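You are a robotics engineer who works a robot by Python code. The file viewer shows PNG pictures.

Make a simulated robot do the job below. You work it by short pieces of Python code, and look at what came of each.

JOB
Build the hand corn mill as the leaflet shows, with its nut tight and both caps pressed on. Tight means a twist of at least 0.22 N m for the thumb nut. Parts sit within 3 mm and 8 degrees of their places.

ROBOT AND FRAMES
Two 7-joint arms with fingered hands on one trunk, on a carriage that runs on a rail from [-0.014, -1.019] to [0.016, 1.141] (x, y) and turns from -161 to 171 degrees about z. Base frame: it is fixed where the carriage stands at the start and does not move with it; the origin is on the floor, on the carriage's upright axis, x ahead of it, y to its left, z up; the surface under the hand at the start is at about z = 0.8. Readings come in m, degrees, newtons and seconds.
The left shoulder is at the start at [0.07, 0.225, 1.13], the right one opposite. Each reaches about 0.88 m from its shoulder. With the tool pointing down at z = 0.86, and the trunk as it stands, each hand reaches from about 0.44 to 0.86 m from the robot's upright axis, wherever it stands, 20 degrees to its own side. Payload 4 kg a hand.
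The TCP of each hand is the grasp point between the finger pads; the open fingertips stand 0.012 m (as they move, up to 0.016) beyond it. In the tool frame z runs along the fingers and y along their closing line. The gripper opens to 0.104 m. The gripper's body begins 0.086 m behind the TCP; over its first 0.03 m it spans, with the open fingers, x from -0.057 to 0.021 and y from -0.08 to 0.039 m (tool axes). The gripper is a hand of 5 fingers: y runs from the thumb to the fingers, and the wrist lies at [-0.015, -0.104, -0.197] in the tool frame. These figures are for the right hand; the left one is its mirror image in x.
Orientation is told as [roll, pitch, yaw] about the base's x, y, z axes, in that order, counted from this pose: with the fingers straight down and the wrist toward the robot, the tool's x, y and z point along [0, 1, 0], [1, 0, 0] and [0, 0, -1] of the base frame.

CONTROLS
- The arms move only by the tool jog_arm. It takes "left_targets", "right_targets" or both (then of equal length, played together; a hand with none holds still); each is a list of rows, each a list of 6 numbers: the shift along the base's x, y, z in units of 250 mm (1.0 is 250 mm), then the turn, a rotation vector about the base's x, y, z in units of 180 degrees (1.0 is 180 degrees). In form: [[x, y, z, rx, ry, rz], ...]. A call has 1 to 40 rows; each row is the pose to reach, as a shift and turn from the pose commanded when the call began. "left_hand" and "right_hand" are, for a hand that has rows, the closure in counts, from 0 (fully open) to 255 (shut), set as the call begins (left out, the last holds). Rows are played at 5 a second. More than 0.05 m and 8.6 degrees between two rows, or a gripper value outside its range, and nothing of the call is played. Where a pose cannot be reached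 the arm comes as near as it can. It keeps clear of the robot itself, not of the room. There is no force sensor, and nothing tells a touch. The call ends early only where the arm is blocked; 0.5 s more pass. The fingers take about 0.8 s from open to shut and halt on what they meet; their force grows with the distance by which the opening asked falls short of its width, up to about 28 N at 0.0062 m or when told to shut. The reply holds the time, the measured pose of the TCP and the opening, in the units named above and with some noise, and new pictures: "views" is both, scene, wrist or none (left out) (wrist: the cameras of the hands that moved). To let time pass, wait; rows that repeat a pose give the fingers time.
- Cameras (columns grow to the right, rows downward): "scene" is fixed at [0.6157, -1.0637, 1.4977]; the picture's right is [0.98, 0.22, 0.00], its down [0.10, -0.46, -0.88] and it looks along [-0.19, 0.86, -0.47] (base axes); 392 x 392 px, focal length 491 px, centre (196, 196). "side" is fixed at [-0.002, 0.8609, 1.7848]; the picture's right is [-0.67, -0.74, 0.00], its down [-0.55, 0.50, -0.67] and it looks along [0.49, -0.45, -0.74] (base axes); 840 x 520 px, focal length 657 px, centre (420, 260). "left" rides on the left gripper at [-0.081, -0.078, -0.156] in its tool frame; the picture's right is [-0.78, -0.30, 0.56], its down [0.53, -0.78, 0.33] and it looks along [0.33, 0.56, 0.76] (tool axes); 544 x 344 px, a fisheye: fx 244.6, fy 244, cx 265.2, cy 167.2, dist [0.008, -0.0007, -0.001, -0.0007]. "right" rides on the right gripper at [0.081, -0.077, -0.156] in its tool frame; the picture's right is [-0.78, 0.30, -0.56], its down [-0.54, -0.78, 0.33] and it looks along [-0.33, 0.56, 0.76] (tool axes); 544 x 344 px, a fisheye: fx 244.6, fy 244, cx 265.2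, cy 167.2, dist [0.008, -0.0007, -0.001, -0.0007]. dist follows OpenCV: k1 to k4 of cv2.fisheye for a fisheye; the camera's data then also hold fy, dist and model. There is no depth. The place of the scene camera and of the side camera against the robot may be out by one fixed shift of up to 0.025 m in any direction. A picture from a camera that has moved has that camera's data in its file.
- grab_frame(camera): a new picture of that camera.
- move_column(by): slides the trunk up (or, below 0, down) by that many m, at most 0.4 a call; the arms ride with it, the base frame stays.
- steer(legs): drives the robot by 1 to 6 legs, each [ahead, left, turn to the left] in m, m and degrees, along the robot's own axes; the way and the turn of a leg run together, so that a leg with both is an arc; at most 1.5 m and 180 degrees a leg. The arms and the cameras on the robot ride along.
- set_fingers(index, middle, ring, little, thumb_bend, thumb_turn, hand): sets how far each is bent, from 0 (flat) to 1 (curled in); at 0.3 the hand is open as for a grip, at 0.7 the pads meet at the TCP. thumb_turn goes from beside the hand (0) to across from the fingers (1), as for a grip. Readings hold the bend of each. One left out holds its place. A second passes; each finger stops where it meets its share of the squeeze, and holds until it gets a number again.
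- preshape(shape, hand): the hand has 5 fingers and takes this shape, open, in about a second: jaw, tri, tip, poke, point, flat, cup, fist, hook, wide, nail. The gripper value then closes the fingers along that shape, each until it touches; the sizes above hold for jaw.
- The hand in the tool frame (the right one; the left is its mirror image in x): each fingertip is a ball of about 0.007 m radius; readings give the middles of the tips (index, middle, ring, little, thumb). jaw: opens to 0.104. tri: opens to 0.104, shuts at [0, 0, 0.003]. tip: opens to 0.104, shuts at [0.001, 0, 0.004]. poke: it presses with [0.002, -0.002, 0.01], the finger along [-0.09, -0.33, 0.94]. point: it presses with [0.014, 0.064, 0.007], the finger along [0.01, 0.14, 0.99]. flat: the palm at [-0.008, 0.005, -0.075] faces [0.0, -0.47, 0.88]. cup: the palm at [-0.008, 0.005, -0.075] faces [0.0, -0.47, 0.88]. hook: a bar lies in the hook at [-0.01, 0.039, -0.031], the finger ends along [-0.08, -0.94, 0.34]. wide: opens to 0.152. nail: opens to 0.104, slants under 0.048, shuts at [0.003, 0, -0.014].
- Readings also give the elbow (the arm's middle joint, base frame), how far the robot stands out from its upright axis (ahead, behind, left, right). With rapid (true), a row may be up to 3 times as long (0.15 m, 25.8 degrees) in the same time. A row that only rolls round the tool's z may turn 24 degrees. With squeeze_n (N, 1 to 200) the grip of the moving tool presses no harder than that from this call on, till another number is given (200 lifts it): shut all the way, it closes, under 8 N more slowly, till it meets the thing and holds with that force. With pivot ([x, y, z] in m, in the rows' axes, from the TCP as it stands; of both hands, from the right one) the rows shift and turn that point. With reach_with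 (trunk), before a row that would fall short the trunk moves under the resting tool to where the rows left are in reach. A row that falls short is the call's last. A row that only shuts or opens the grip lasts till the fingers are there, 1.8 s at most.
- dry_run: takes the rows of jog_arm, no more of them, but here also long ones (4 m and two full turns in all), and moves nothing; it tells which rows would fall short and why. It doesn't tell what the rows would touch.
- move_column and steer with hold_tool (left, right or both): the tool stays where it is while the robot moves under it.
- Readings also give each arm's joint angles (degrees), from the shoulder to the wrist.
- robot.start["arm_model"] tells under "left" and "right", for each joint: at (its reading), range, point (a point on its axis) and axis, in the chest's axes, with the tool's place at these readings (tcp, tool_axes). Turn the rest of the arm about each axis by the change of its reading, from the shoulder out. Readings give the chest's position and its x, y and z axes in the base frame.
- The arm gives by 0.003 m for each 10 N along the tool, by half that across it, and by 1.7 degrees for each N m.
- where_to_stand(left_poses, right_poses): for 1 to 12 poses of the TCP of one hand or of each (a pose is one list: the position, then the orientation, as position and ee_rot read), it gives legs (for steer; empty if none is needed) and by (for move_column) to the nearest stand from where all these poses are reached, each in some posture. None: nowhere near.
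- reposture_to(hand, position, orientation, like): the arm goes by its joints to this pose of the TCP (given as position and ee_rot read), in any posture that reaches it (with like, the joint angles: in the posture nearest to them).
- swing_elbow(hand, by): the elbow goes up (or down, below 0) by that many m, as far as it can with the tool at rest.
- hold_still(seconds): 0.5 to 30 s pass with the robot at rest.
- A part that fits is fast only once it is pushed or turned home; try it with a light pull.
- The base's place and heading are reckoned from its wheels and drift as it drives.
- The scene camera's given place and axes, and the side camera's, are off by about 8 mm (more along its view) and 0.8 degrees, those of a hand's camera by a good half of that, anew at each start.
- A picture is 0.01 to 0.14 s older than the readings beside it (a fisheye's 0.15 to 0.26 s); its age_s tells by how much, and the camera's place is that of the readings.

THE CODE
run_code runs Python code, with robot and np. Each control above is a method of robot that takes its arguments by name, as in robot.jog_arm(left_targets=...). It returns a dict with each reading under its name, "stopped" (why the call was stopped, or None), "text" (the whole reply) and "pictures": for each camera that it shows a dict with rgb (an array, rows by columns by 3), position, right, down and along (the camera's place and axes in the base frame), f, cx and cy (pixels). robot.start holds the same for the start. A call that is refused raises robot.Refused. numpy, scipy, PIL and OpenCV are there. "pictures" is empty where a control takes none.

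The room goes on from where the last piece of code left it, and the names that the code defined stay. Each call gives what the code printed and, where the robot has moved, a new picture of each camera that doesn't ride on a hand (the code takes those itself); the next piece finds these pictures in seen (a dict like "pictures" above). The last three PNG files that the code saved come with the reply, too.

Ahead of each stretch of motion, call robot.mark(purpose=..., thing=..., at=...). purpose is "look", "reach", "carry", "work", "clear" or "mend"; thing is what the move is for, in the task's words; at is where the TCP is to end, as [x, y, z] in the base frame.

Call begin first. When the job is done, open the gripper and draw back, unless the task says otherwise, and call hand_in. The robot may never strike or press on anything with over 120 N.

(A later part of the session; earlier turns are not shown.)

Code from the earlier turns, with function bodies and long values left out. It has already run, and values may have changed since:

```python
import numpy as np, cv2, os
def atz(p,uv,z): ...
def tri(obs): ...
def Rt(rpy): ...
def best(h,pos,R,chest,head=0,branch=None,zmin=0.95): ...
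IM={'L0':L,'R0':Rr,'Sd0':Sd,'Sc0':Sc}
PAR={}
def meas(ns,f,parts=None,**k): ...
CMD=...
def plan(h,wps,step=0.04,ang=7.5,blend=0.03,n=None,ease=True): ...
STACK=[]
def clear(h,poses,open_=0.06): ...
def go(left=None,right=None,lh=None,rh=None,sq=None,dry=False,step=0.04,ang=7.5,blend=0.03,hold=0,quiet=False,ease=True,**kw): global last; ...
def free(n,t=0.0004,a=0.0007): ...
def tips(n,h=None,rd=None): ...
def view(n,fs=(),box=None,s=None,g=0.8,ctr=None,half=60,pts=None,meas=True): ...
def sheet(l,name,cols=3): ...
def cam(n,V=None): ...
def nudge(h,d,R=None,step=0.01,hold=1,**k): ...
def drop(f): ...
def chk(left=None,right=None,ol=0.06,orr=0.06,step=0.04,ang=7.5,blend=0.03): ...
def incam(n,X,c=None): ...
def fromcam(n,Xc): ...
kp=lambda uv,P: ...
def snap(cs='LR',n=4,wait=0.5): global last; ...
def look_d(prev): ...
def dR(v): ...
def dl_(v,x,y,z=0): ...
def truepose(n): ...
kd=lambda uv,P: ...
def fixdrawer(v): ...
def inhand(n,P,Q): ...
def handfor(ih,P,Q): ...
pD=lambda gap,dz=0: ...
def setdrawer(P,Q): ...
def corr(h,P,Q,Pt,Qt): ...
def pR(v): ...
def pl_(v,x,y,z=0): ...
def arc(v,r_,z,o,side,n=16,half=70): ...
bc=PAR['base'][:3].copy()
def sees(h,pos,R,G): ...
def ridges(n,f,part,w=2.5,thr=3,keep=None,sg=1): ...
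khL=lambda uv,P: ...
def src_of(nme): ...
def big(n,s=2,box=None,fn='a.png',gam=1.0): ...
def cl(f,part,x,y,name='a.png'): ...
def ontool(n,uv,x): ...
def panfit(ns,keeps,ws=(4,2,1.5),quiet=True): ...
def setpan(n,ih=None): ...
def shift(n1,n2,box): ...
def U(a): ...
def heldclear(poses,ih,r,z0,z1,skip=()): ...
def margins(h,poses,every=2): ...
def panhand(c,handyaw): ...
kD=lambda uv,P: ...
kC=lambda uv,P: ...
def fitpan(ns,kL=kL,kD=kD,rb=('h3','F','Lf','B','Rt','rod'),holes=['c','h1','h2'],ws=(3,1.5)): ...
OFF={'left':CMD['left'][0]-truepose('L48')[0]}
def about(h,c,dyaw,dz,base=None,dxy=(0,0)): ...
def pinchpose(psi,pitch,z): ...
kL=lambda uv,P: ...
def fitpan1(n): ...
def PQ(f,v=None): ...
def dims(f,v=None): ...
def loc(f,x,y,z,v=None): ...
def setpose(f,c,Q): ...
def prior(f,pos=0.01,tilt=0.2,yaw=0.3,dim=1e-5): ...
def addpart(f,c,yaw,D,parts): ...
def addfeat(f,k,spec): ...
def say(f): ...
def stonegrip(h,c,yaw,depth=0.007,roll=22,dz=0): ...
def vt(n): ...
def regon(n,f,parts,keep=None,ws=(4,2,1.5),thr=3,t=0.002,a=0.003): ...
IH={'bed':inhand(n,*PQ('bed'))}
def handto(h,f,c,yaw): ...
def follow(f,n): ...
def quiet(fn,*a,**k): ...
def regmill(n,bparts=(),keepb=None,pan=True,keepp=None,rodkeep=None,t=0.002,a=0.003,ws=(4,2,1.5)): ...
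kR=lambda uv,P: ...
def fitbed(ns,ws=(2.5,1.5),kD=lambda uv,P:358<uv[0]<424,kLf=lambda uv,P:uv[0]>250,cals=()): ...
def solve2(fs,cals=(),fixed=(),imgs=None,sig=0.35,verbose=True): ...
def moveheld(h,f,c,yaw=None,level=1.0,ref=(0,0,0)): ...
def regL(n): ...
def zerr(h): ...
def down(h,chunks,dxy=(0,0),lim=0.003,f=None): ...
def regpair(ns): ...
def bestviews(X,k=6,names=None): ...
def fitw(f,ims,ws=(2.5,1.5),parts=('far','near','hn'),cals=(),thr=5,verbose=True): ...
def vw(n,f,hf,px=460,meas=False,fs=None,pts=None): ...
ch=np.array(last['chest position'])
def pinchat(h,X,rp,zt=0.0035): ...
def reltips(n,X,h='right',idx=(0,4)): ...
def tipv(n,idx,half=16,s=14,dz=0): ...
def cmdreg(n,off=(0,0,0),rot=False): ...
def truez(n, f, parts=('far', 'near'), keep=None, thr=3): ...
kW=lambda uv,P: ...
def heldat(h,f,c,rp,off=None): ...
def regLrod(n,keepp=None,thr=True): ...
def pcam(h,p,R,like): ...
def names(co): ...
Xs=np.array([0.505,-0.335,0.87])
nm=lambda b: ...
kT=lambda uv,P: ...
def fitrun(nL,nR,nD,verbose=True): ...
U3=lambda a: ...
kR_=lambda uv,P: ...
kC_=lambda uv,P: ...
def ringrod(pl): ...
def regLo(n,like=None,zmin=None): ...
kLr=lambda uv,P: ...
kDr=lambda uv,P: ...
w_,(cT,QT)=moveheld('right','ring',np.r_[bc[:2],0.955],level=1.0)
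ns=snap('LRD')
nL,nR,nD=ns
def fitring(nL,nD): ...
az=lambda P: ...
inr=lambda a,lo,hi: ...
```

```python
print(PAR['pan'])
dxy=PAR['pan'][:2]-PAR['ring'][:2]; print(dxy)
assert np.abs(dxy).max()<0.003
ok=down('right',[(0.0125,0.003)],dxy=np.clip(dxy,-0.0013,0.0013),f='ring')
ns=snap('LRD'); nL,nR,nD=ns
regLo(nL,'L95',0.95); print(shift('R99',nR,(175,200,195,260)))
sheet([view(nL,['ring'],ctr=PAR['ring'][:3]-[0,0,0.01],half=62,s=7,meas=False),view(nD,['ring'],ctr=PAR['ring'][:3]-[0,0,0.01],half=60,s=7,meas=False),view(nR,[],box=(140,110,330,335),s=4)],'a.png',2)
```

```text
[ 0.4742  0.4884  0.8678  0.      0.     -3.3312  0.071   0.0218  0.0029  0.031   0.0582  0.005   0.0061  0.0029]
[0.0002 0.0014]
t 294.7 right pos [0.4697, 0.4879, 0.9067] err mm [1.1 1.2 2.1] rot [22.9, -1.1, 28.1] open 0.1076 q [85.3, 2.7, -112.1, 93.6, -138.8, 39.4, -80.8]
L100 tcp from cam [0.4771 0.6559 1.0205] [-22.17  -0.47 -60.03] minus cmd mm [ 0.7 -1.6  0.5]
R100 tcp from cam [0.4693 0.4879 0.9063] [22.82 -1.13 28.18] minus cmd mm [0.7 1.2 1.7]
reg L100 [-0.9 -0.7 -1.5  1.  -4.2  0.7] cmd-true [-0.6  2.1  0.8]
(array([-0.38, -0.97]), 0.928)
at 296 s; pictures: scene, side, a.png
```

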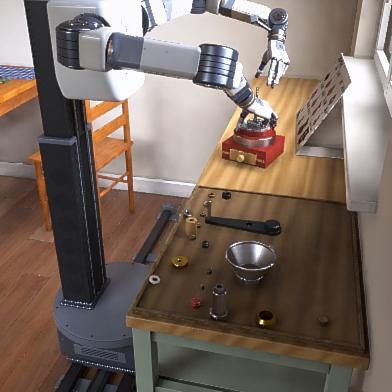

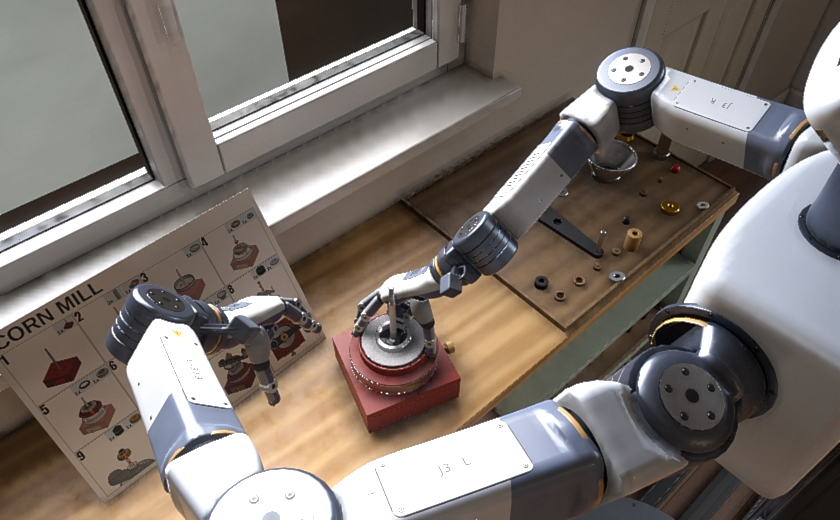

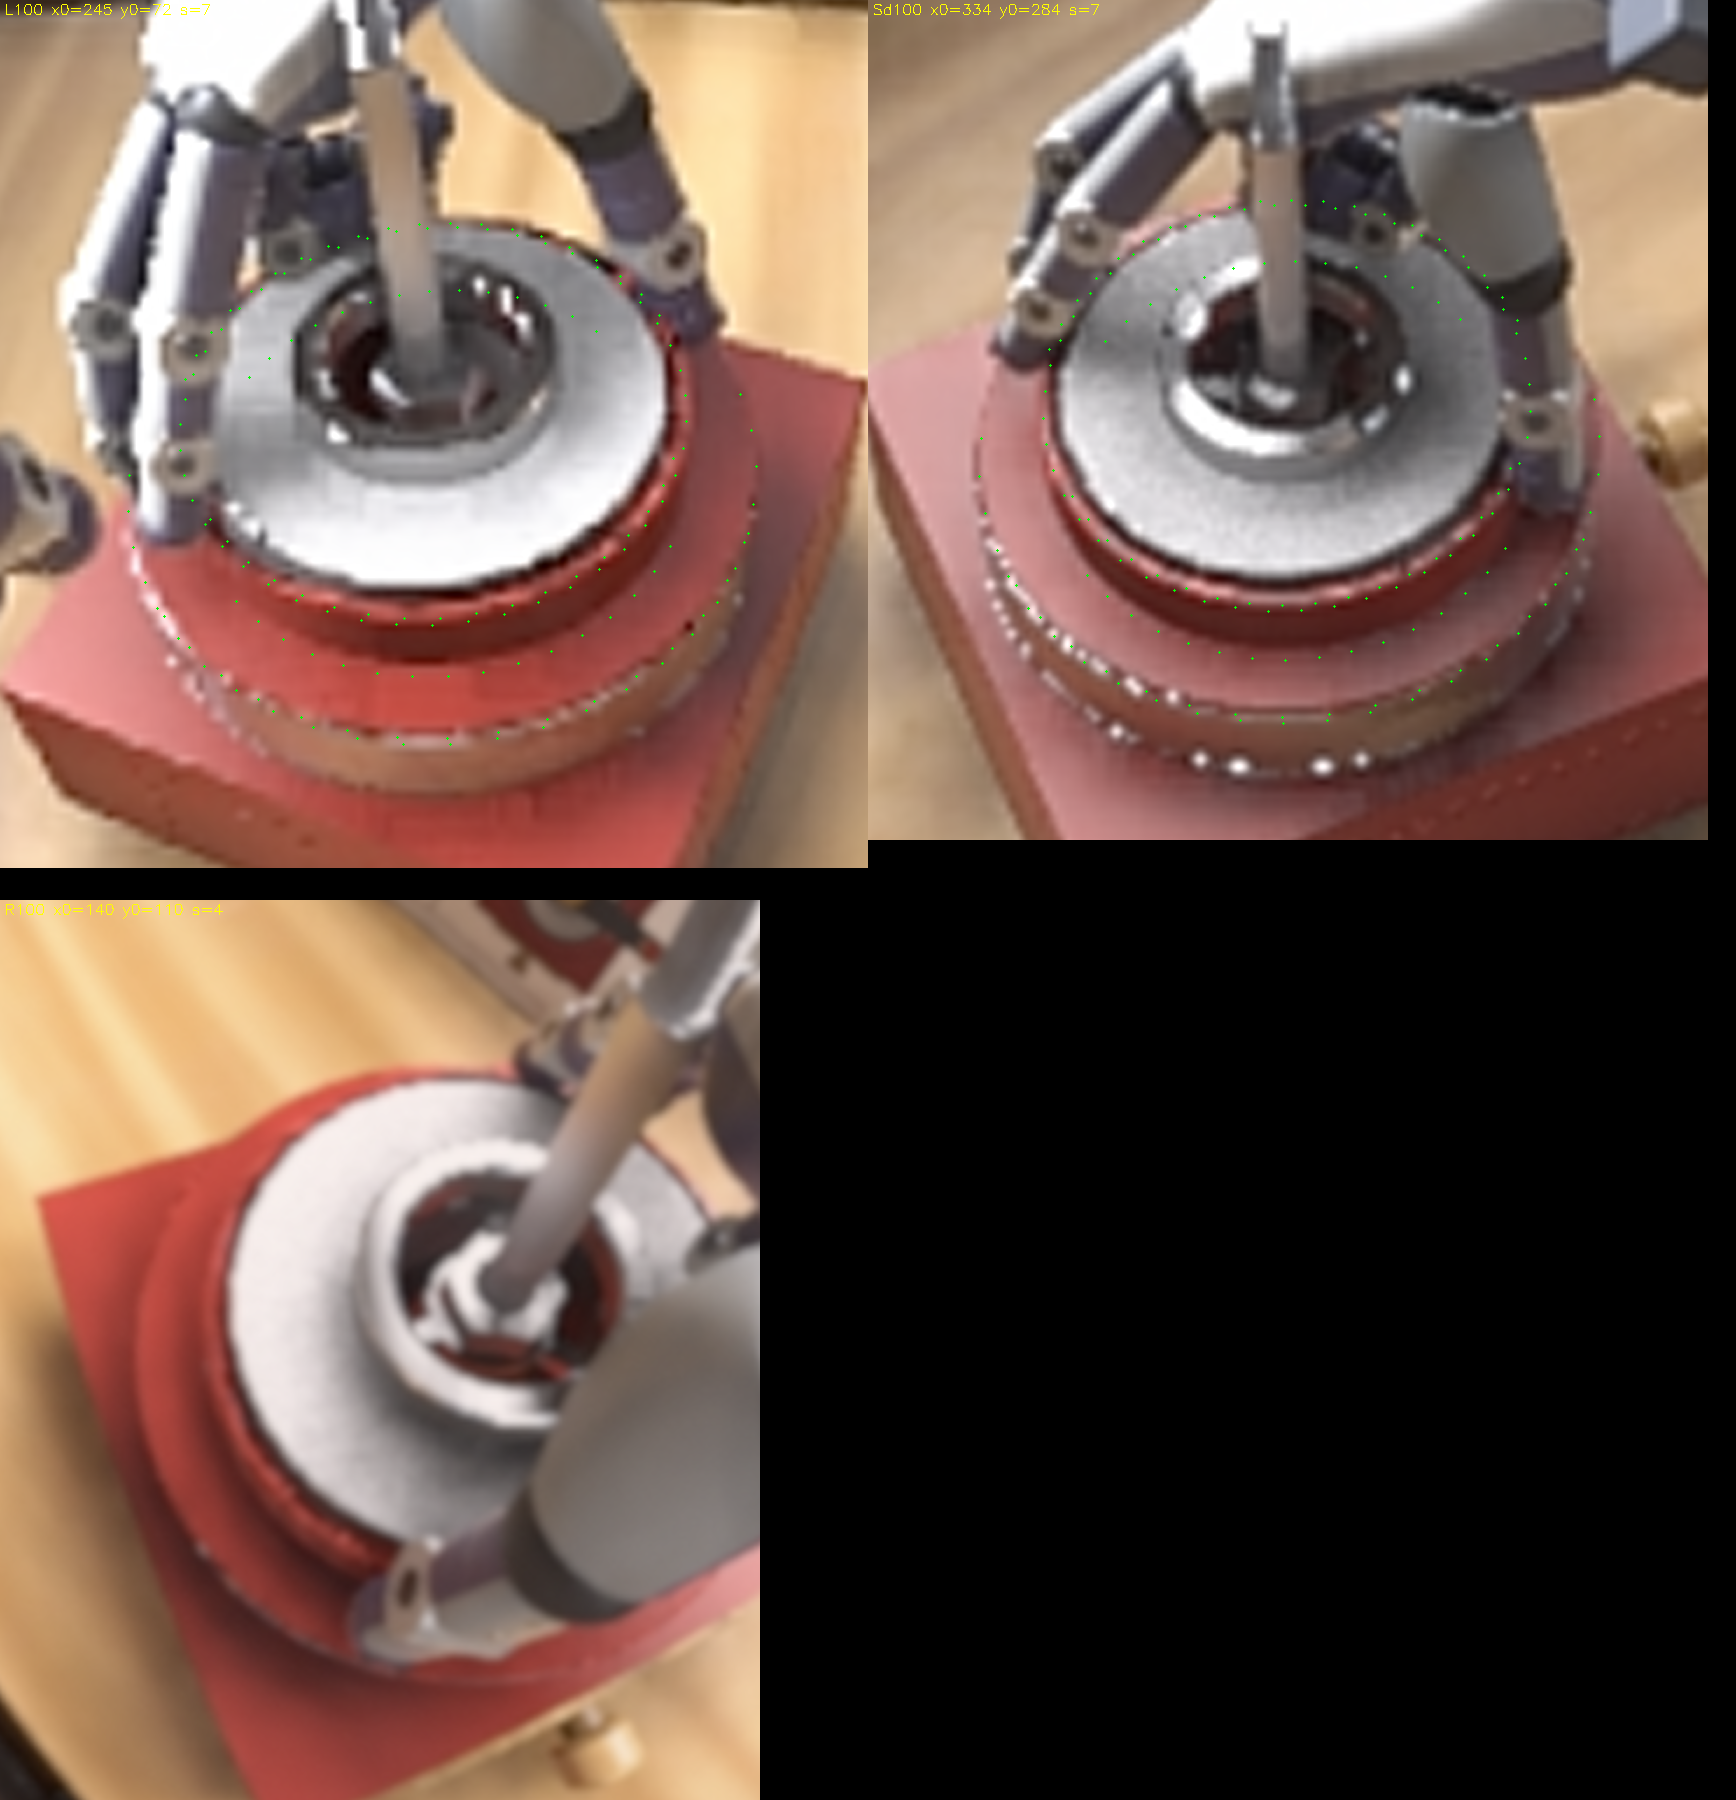

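```python
addpart('slv',[0.505,-0.335,0.886],0,dict(a=0.008,hx=0.009,r=0.0135,L=0.066,rf=0.018,H=0.0746,ri=0.0055),
 {'hex':('hex','0,0,0,a',2),'hole':('circ','0,0,0,ri',10),'sh':('far','0,0,-hx,r',8,80),'shn':('near','0,0,-hx,r',8,80),'sil':('sil','0,0,-L+0.008,-hx-0.004,r',7),'fl':('near','0,0,-L,rf',10,100),'fb':('near','0,0,-H,rf',10,80),'fs':('sil','0,0,-H+0.002,-L-0.002,rf',2),'bb':('near','0,0,-L,r',8,70),'cc':('pt','0,0,0')})
cands=[n for n in IM if n[0]=='R' and n[1:].isdigit()]
sheet([view('Sc97',['slv'],ctr=Xs-[0,0,0.02],half=28,s=12,g=0.6,meas=False),view('Sd87',['slv'],ctr=Xs-[0,0,0.02],half=28,s=12,g=0.6,meas=False),view('Sd95',['slv'],ctr=Xs-[0,0,0.02],half=28,s=12,g=0.6,meas=False),view('R95',['slv'],ctr=Xs-[0,0,0.02],half=28,s=12,g=0.6,meas=False),view('R96',['slv'],ctr=Xs-[0,0,0.02],half=28,s=12,g=0.6,meas=False)],'a.png',3)
for yw_ in(-90,-75,-60,-45,-30,-15): print(yw_,[int(best('right',np.array([0.505,-0.335,z_]),Rt([22,0,yw_]),ch,branch=-1)[0]) for z_ in(0.86,0.92)])
```

```text
-90 [38, 30]
-75 [27, 32]
-60 [30, 31]
-45 [45, 51]
-30 [35, 35]
-15 [32, 30]
at 296 s; pictures: a.png
```

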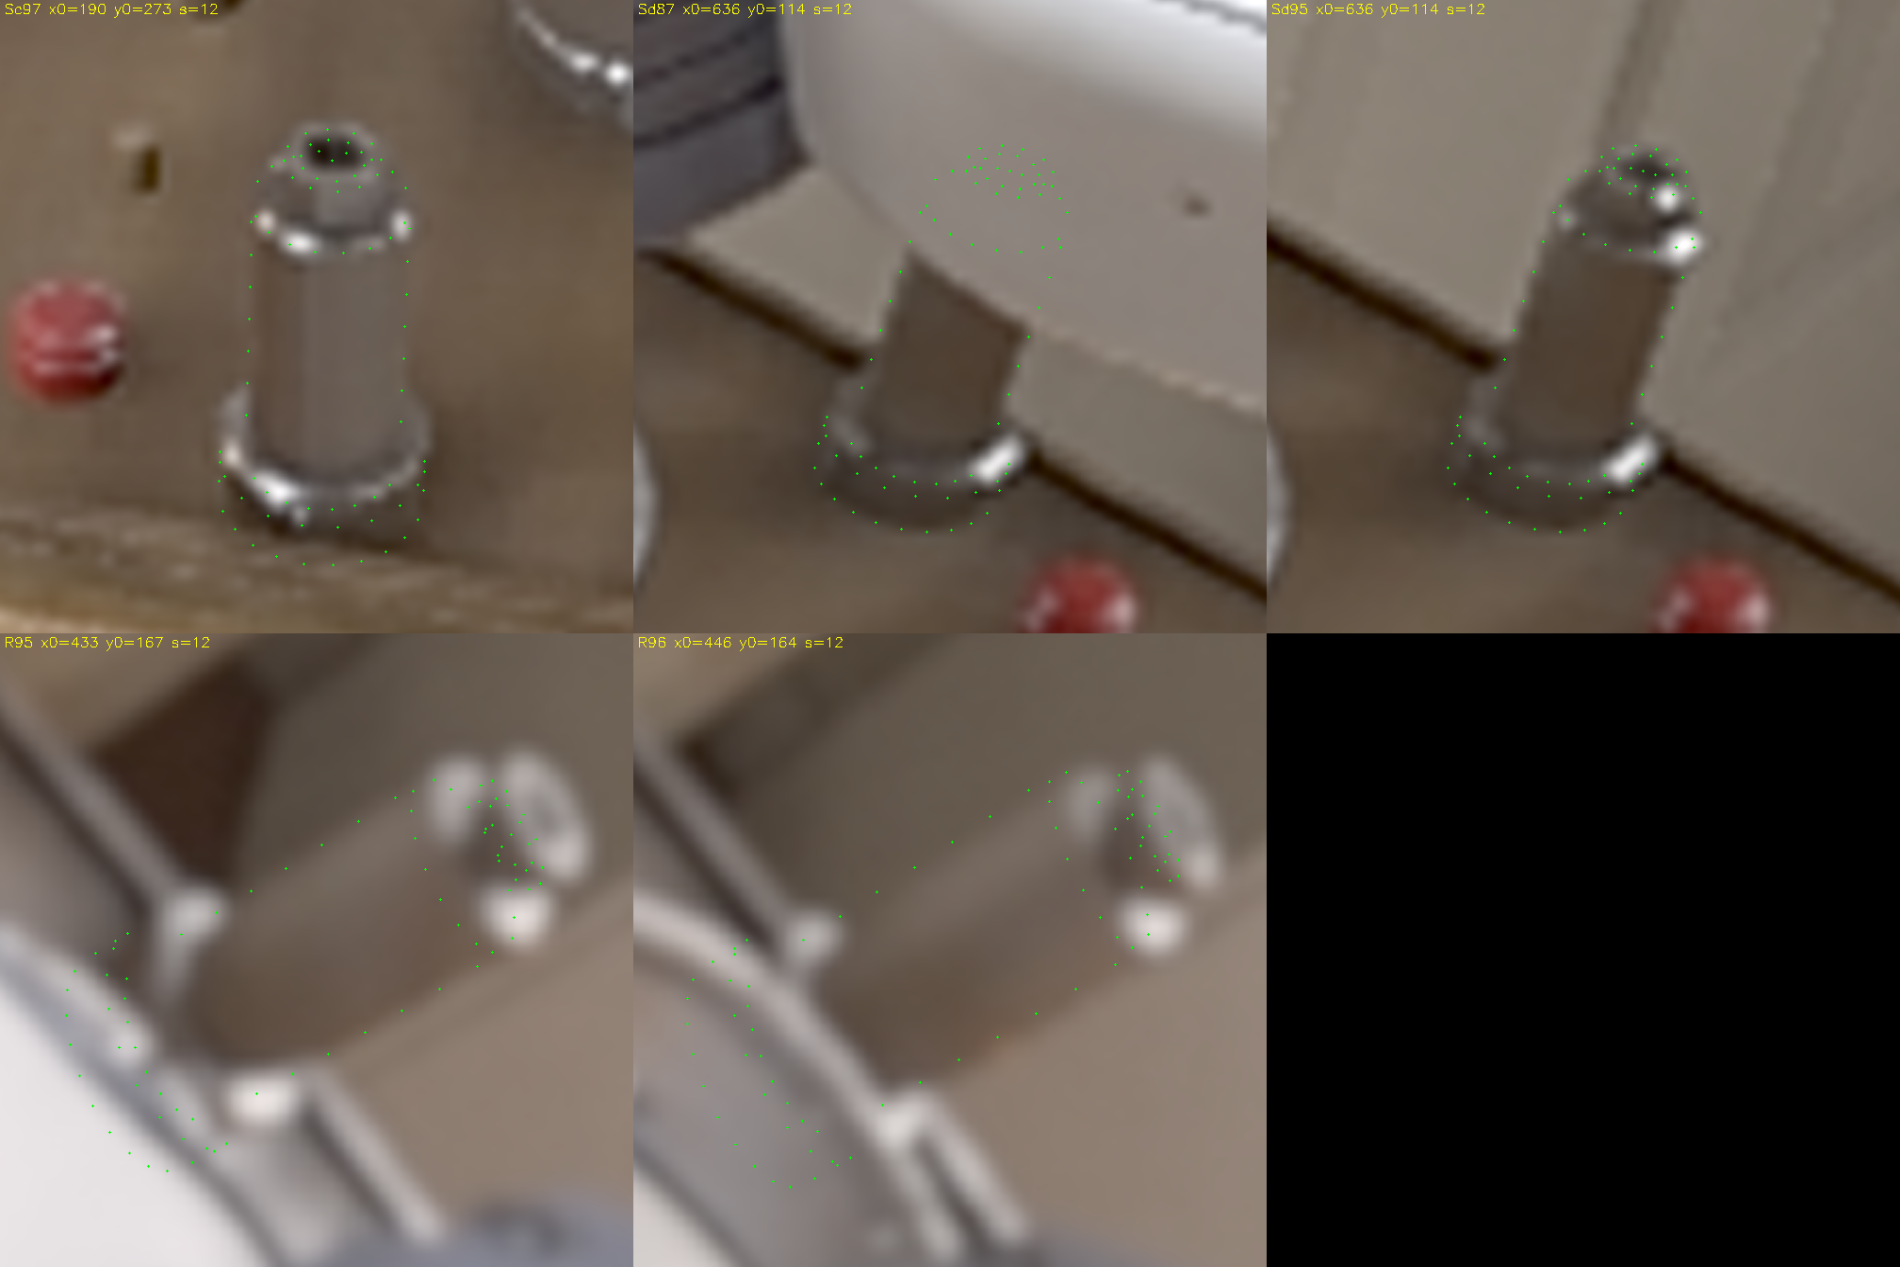

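```python
STACK[:]=[(0.071,0.892),(0.0565,0.9095),(0.05,0.9161),(0.028,0.9282)]
p0=CMD['right'][0].copy()
w0=[(p0+[0,0,0.016]+0.004*U3(-62),None),(p0+[0,0,0.045]+0.06*U3(-62),None),(np.array([0.52,0.33,0.99]),Rt([22,0,18]))]
Rs=Rt([22,0,-45]); ps=np.array([0.505,-0.335,0.905])+[-0.002,-0.001,0]
print(clear('right',plan('right',w0,0.03),0.072))
robot.mark(purpose='clear',thing='red casing ring',at=list(map(float,w0[-1][0])))
last=robot.set_fingers(index=0.2,middle=0.2,thumb_bend=0.17,hand='right'); print(last['right_fingertips'],last['right_opening'])
assert last['right_opening']>0.114
go(right=w0,step=0.03)
robot.mark(purpose='reach',thing='steel sleeve',at=[0.505,-0.335,0.858])
last=robot.preshape(shape='tri',hand='right')
wr=[(np.array([0.52,-0.05,1.0]),Rt([22,0,-22])),(ps+[0,0.04,0.06],Rt([22,0,-43])),(ps,Rs)]
pl=plan('right',wr,0.048,8,0.05); print(margins('right',pl),clear('right',pl))
go(right=wr,step=0.048,ang=8,blend=0.05,rh=120,sq=200)
ns=snap('LRDC'); nL,nR,nD,nC=ns
cmdreg(nR,(-0.002,-0.001,0)); T=tips(nR); regLo(nL,'L95')
sheet([view(nR,['slv'],s=2,pts=T,meas=False),view(nC,['slv'],ctr=Xs,half=40,s=8,pts=T,meas=False),view(nL,[],ctr=PAR['ring'][:3],half=65,s=5),view(nD,[],ctr=PAR['ring'][:3],half=65,s=5)],'a.png',2)
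```

```text
{'rod': (0.015, 0, 12), 'base': (0.038, 0, 18), 'stack0': (0.01, 0, 18), 'stack1': (0.006, 0, 16), 'stack2': (0.01, 0, 14), 'stack3': (0.03, 0, 14)}
[[0.0081, 0.0711, -0.0024], [-0.0124, 0.0754, 0.0012], [-0.0237, -0.0141, -0.0542], [-0.0353, -0.0141, -0.0588], [-0.0067, -0.0674, -0.0027]] 0.1253
t 299.2 right pos [0.519, 0.3302, 0.9903] err mm [-1.   0.2  0.3] rot [22.5, 0.1, 18.3] open 0.1279 q [99.5, 26.7, -114.1, 109.9, -127.5, 39.1, -85.0]
[31, 23, 19, 19, 23, 31, 42, 49, 42] {}
t 304.4 right pos [0.5011, -0.3346, 0.9042] err mm [-1.9  1.4 -0.8] rot [22.2, 0.2, -44.6] open 0.0546 q [94.5, 91.9, -121.5, 87.4, -111.7, 23.1, -114.7]
L101 tcp from cam [0.4774 0.6561 1.0203] [-22.19  -0.47 -60.04] minus cmd mm [ 1.  -1.4  0.3]
R101 tcp from cam [ 0.5024 -0.3349  0.9052] [ 22.25   0.02 -44.59] minus cmd mm [-0.6  1.1  0.2]
reg L101 [ 0.2 -0.9 -1.6  0.9 -1.8  0.4] cmd-true [-1.6  2.1  1.2]
at 306 s; pictures: scene, side, a.png
```

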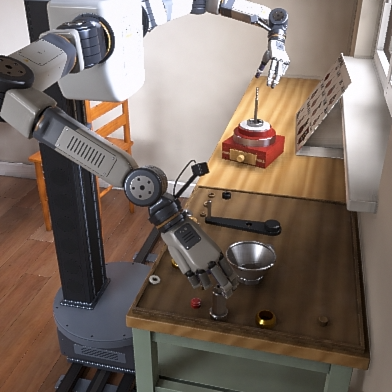

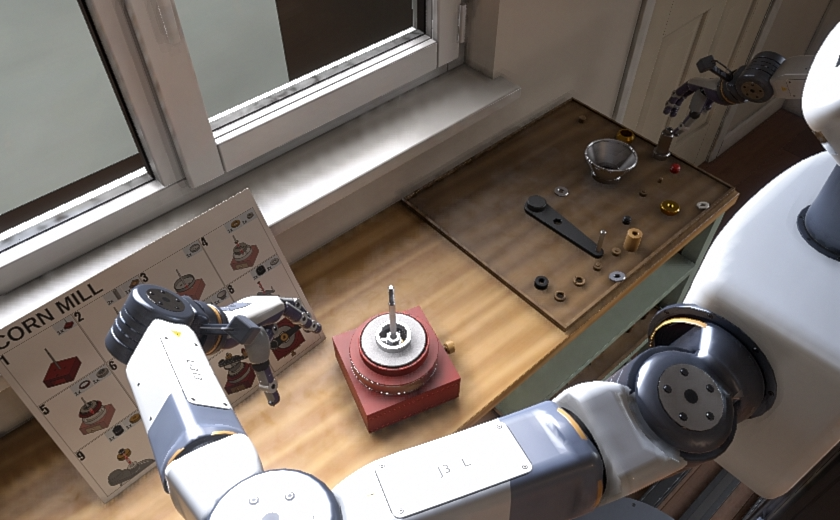

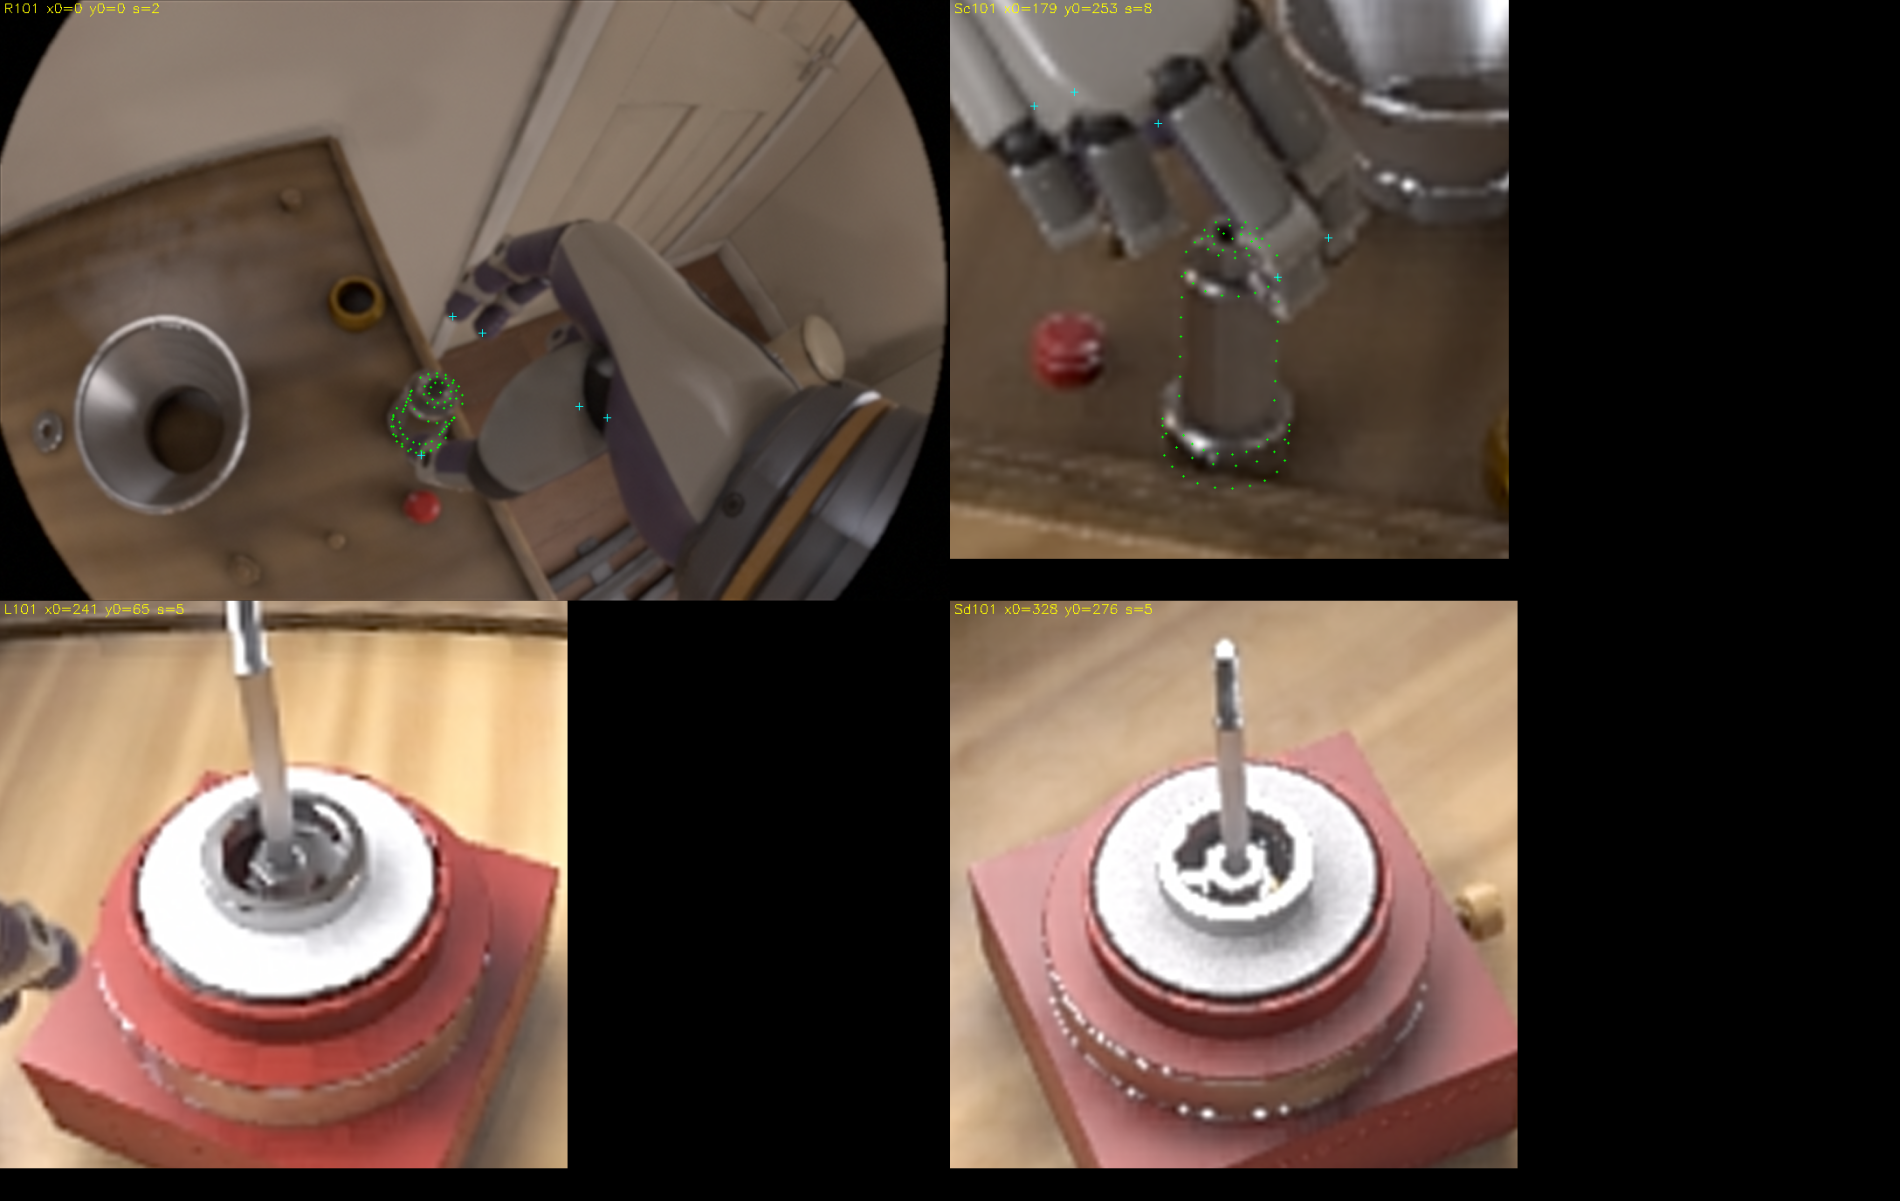

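```python
drop('ring'); prior('ring',0.003,0.05,1e-4,1e-5)
for w in(2,1.5):
    meas([nL,nD],'ring',['fl','ofar'],w=w,thr=4,keep=lambda uv,P:True); ridges(nL,'ring','rim',w=w,thr=2,keep=lambda uv,P:inr(az(P),20,220)); ridges(nD,'ring','rim',w=w,thr=2,keep=lambda uv,P:inr(az(P),30,250)); quiet(solve2,['ring'])
solve2(['ring']); say('ring')
PAR['slv'][9]=0.061
sheet([view(nR,['slv'],ctr=Xs-[0,0,0.01],half=32,s=12,g=0.55,meas=False),view(nR,[],ctr=Xs-[0,0,0.01],half=32,s=12,g=0.55),view(nR,[],ctr=[0.597,-0.328,0.825],half=32,s=12,g=0.55),view(nC,[],ctr=[0.597,-0.328,0.825],half=24,s=16,g=0.55)],'a.png',2)
sheet([view(nL,['ring'],ctr=PAR['ring'][:3],half=55,s=7),view(nD,['ring'],ctr=PAR['ring'][:3],half=55,s=7)],'b.png',2)
```

```text
ring [ 474.4  488.4  909.7   48.    39.4 1566.9] +- [0.1 0.2 0.3 4.1 4.  0.1]
{('L101', 'ring'): (65, 0.44), ('Sd101', 'ring'): (71, 0.32)}
ring c [0.4744 0.4884 0.9097] from rod mm [0.3 0.1] axis deg [ 2.3 -2.7] yaw 89.8 {'r': np.float64(56.4), 't': np.float64(3.0), 'h': np.float64(17.7), 'rf': np.float64(70.8), 'tf': np.float64(2.5)}
at 306 s; pictures: a.png, b.png
```

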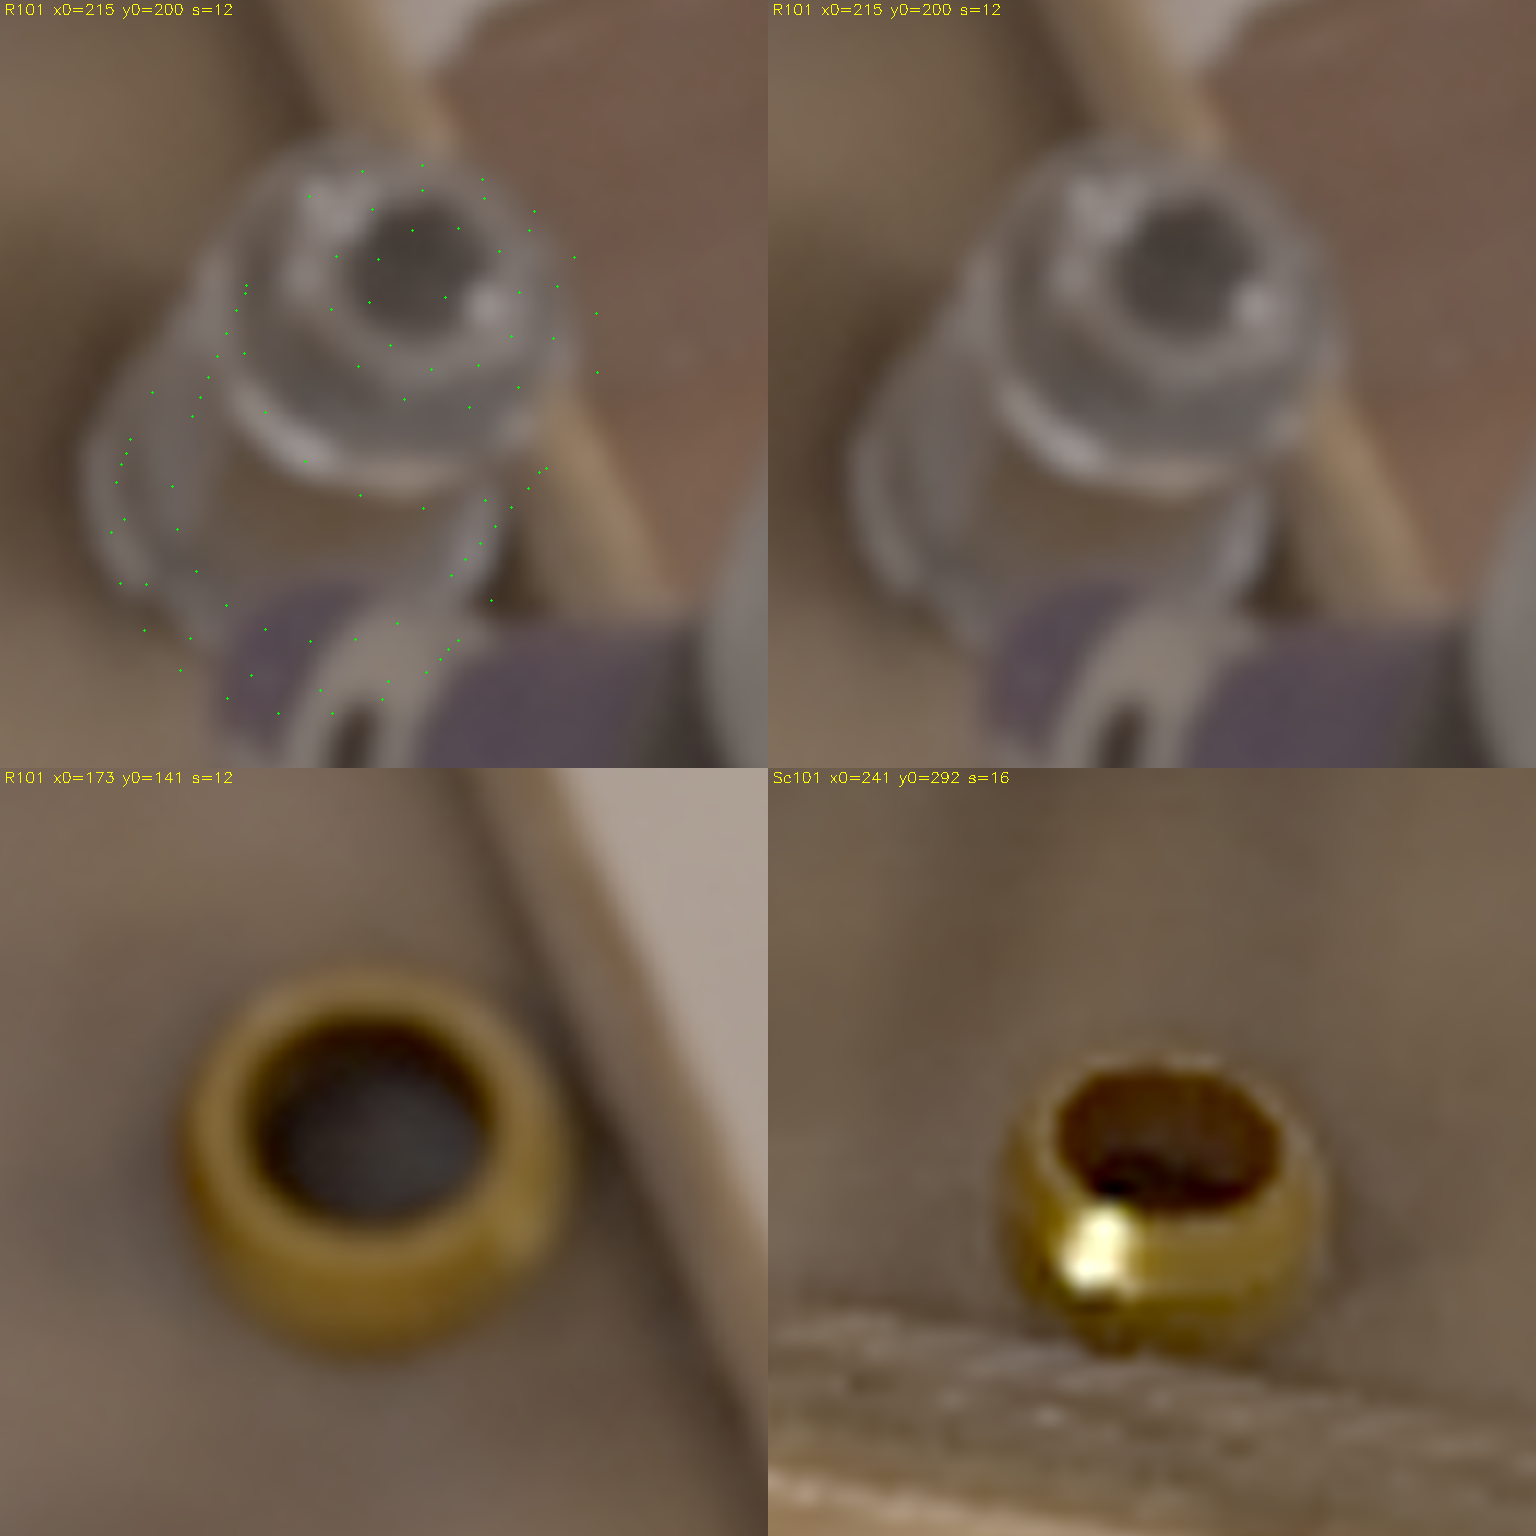

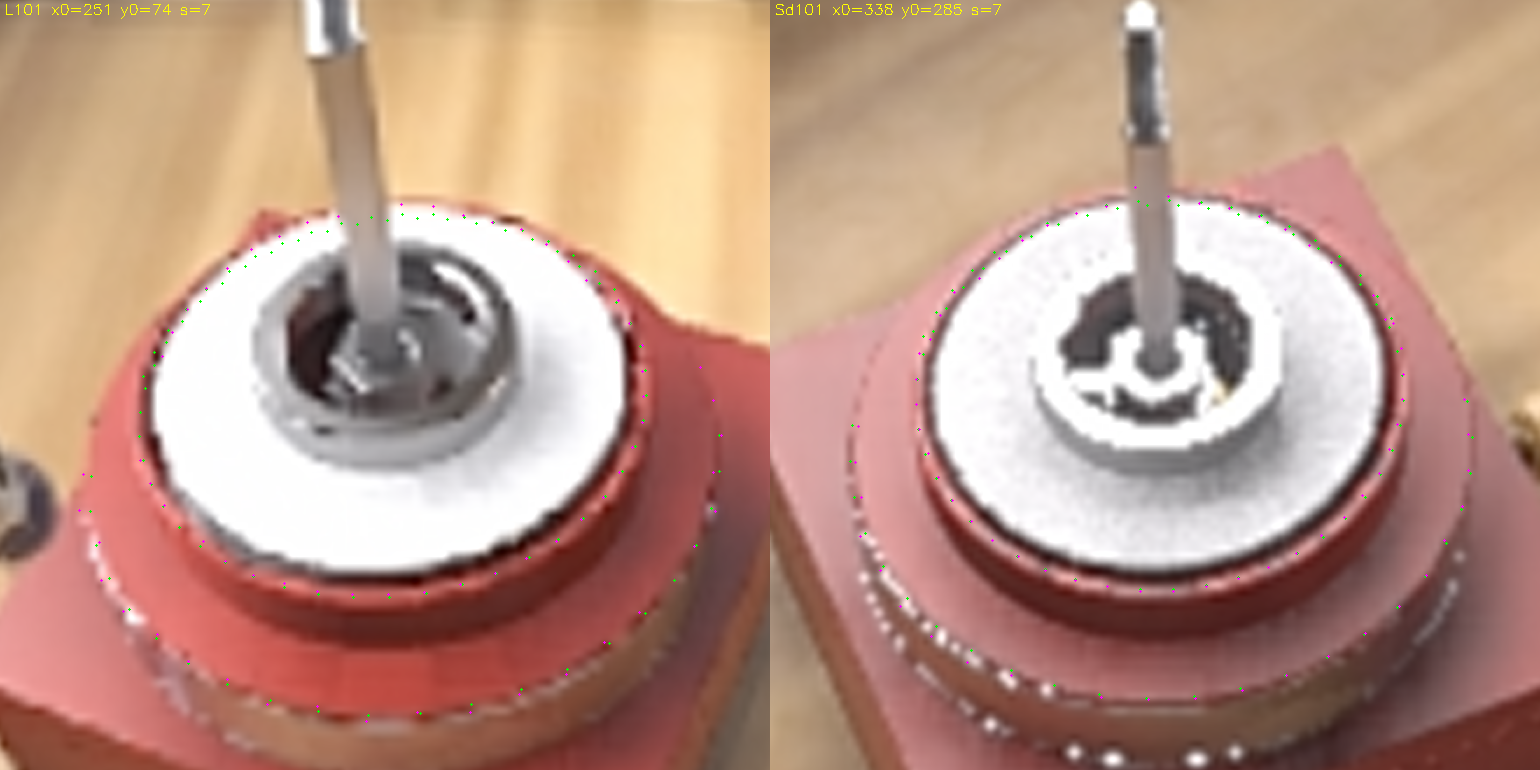

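```python
def uvat(x0,y0,s,x,y): return (x0+(x+.5)/s-.5,y0+(y+.5)/s-.5)
obs=[(cam('R101'),uvat(215,200,12,415,270)),(cam('Sc97'),uvat(190,273,12*1900/2016,332,152)),(cam('Sd95'),uvat(636,114,12*1900/2016,1642-1266.7,170)),(cam('R95'),uvat(433,167,12*1900/2016,545,815-633.3))]
X,e=tri(obs); print(X,np.round(np.array(e)*1000,1))
X2,e=tri(obs[:2]); print(X2,np.round(np.array(e)*1000,1))
obs=[(cam('R101'),uvat(173,141,12,370,1123-768)),(cam('Sc101'),uvat(241,292,16,1168-768,1140-768))]
Xcol,e=tri(obs); print('collar',Xcol,np.round(np.array(e)*1000,1))
for z_ in(X[2],):
    C_=np.array([atz(cam('R101'),uvat(215,200,12,x,y),z_) for x,y in((415,270),(400,392),(292,315),(522,330))]); d_=C_[1:]-C_[0]; print(C_[0],np.round(np.hypot(*d_[:,:2].T)*1000,1),np.round(np.degrees(np.arctan2(d_[:,1],d_[:,0]))%60,1))
PAR['slv'][:3]=atz(cam('R101'),uvat(215,200,12,415,270),X[2]); PAR['slv'][5]=np.radians(19)
sheet([view(nR,['slv'],ctr=Xs-[0,0,0.01],half=32,s=12,g=0.55,meas=False),view('Sc97',['slv'],ctr=Xs-[0,0,0.02],half=28,s=12,g=0.6,meas=False),view(nC,[],ctr=PAR['ring'][:3],half=32,s=12),view('R95',['slv'],ctr=Xs-[0,0,0.02],half=28,s=12,g=0.6,meas=False)],'a.png',2)
```

```text
[ 0.5052 -0.3341  0.8892] [2.1 1.8 2.1 3.2]
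[ 0.5061 -0.3338  0.8872] [1.3 1.3]
collar [ 0.5989 -0.3273  0.8279] [1. 1.]
[ 0.507  -0.3329  0.8892] [9.1 9.5 8.6] [27.9 28.8 36.7]
at 306 s; pictures: a.png
```

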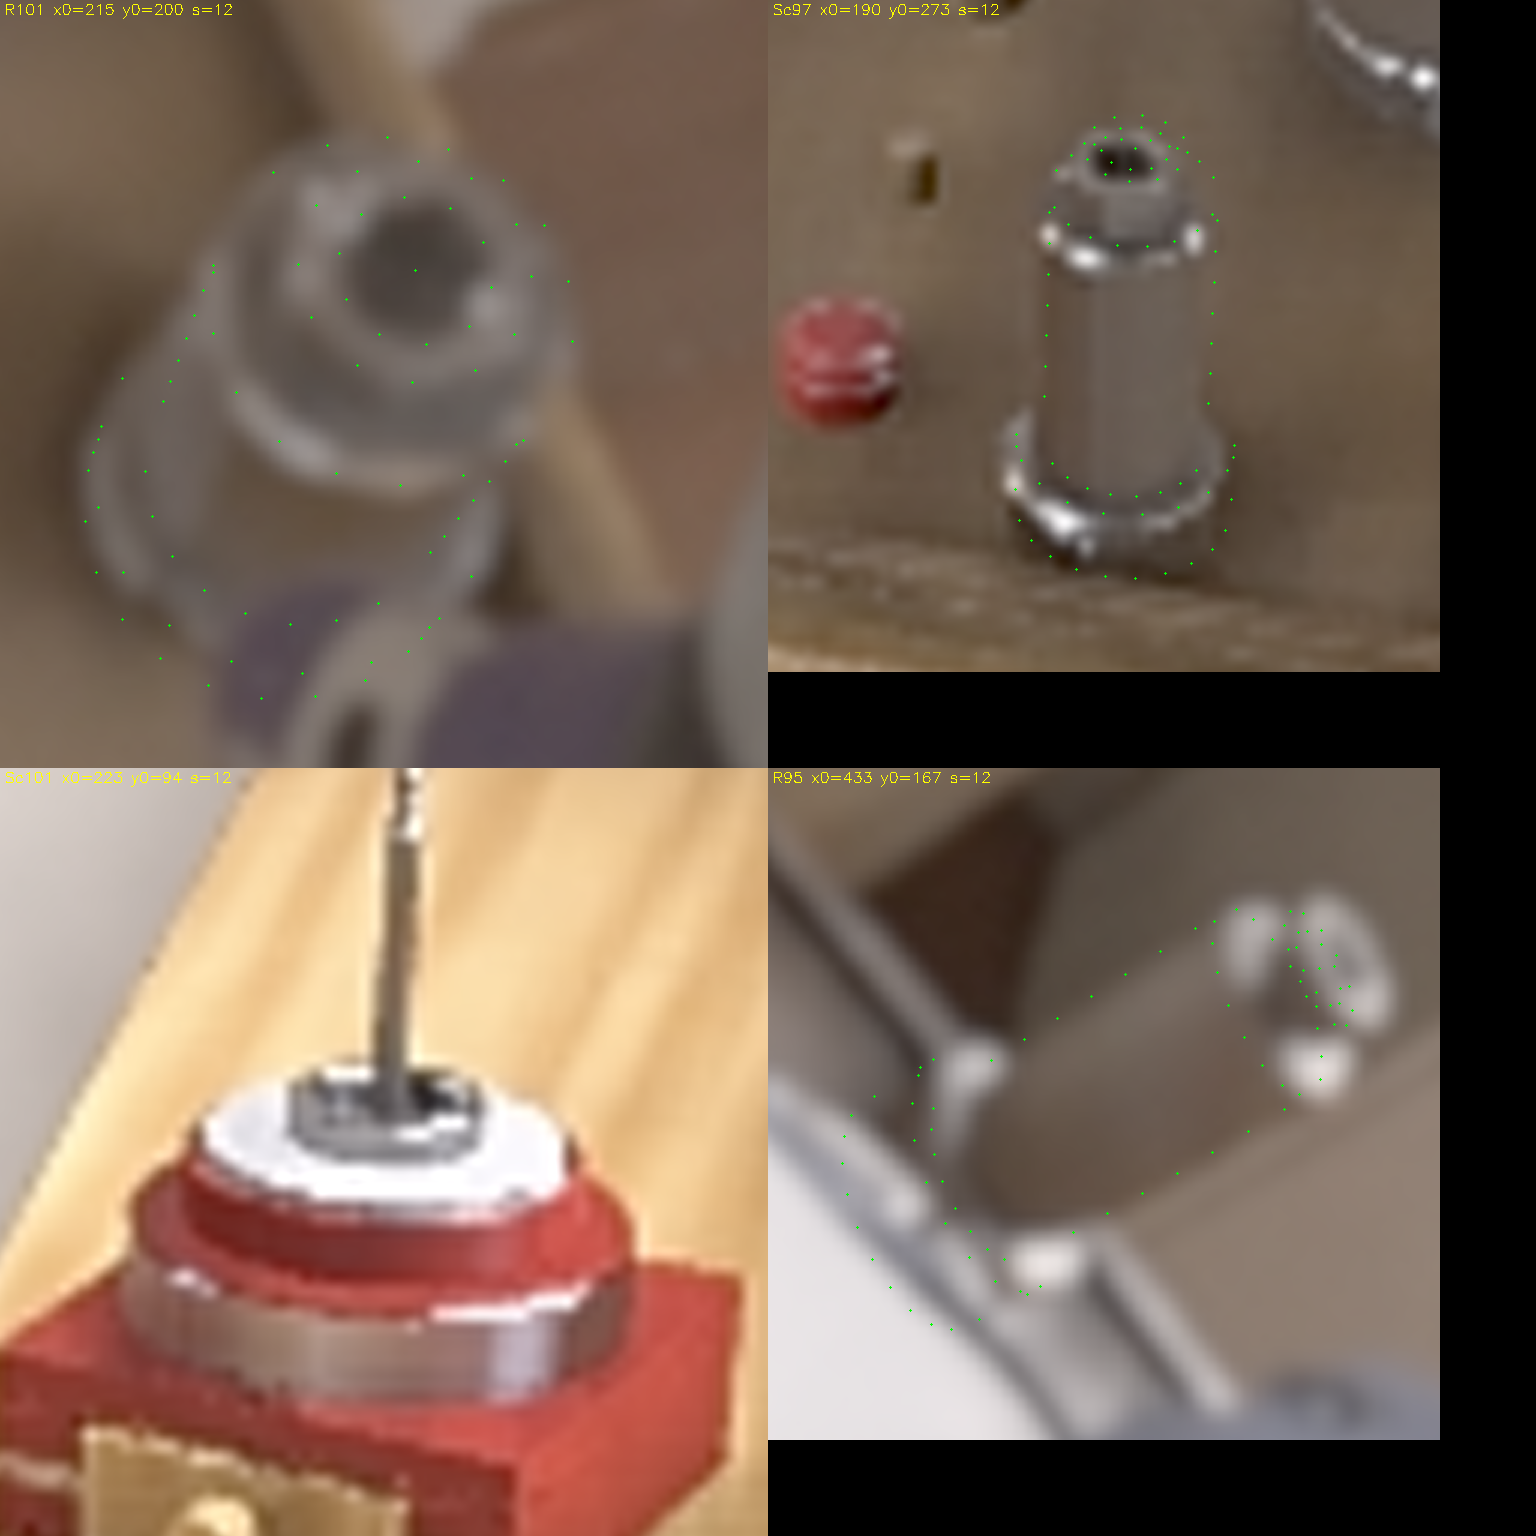

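```python
OFF['right']=np.array([-0.002,-0.001,0]); PAR['slv'][5]=np.radians(28); PAR['slv'][2]=0.888; PAR['slv'][11]=0.0766; PAR['slv'][9]=0.063
pg=np.r_[PAR['slv'][:2],0.866]+0.001*U3(45)-0.0009*U3(-45)+OFF['right']
go(right=[(pg+[0,0,0.025],None),(pg,None)],step=0.012,blend=0.01)
ih0=((PAR['slv'][:3]-(pg-OFF['right']))@Rs,Rs.T@PQ('slv')[1])
go(right=[(pg,None)],rh=255,sq=15,hold=1)
print(last['right_fingertips'],last['right_bend'])
robot.mark(purpose='carry',thing='steel sleeve',at=[float(bc[0]),float(bc[1]),0.969])
nudge('right',[0,0,0.025],step=0.01,hold=0)
ns=snap('RC'); nR,nC=ns; IH['slv']=ih0
cmdreg(nR,OFF['right']); follow('slv',nR); T=tips(nR); print(last['right_fingertips'])
sheet([view(nR,['slv'],ctr=PAR['slv'][:3]-[0,0,0.02],half=45,s=8,g=0.55,meas=False,pts=T),view(nC,['slv'],ctr=PAR['slv'][:3]-[0,0,0.03],half=36,s=10,g=0.6,meas=False,pts=T)],'a.png',2)
```

```text
t 309.1 right pos [0.5044, -0.3322, 0.8654] err mm [-0.6  0.4 -0.6] rot [22.2, 0.0, -44.5] open 0.0546 q [89.3, 87.4, -124.5, 84.1, -119.6, 16.2, -103.1]
t 311.6 right pos [0.5041, -0.3327, 0.8659] err mm [-0.9 -0.1 -0.1] rot [22.2, 0.0, -44.6] open 0.0206 q [89.4, 87.5, -124.4, 84.1, -119.8, 16.3, -103.0]
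[[0.0095, 0.0155, 0.0051], [-0.0085, 0.017, 0.004], [-0.0246, -0.0074, -0.0616], [-0.0358, -0.0065, -0.0666], [0.0007, -0.0174, 0.0018]] [0.63, 0.63, 0.99, 1.0, 0.62, 1.0]
t 312.7 right pos [0.5039, -0.3317, 0.8903] err mm [-1.1  0.9 -0.7] rot [22.2, 0.0, -44.6] open 0.0205 q [91.7, 90.2, -121.6, 86.7, -115.3, 20.9, -109.7]
R102 tcp from cam [ 0.5032 -0.332   0.8897] [ 22.12   0.11 -44.57] minus cmd mm [-1.9  0.6 -1.3]
[[0.0095, 0.0155, 0.0051], [-0.0087, 0.017, 0.0035], [-0.025, -0.0058, -0.0646], [-0.0367, -0.0046, -0.0704], [0.0007, -0.0174, 0.0018]]
at 314 s; pictures: scene, side, a.png
```

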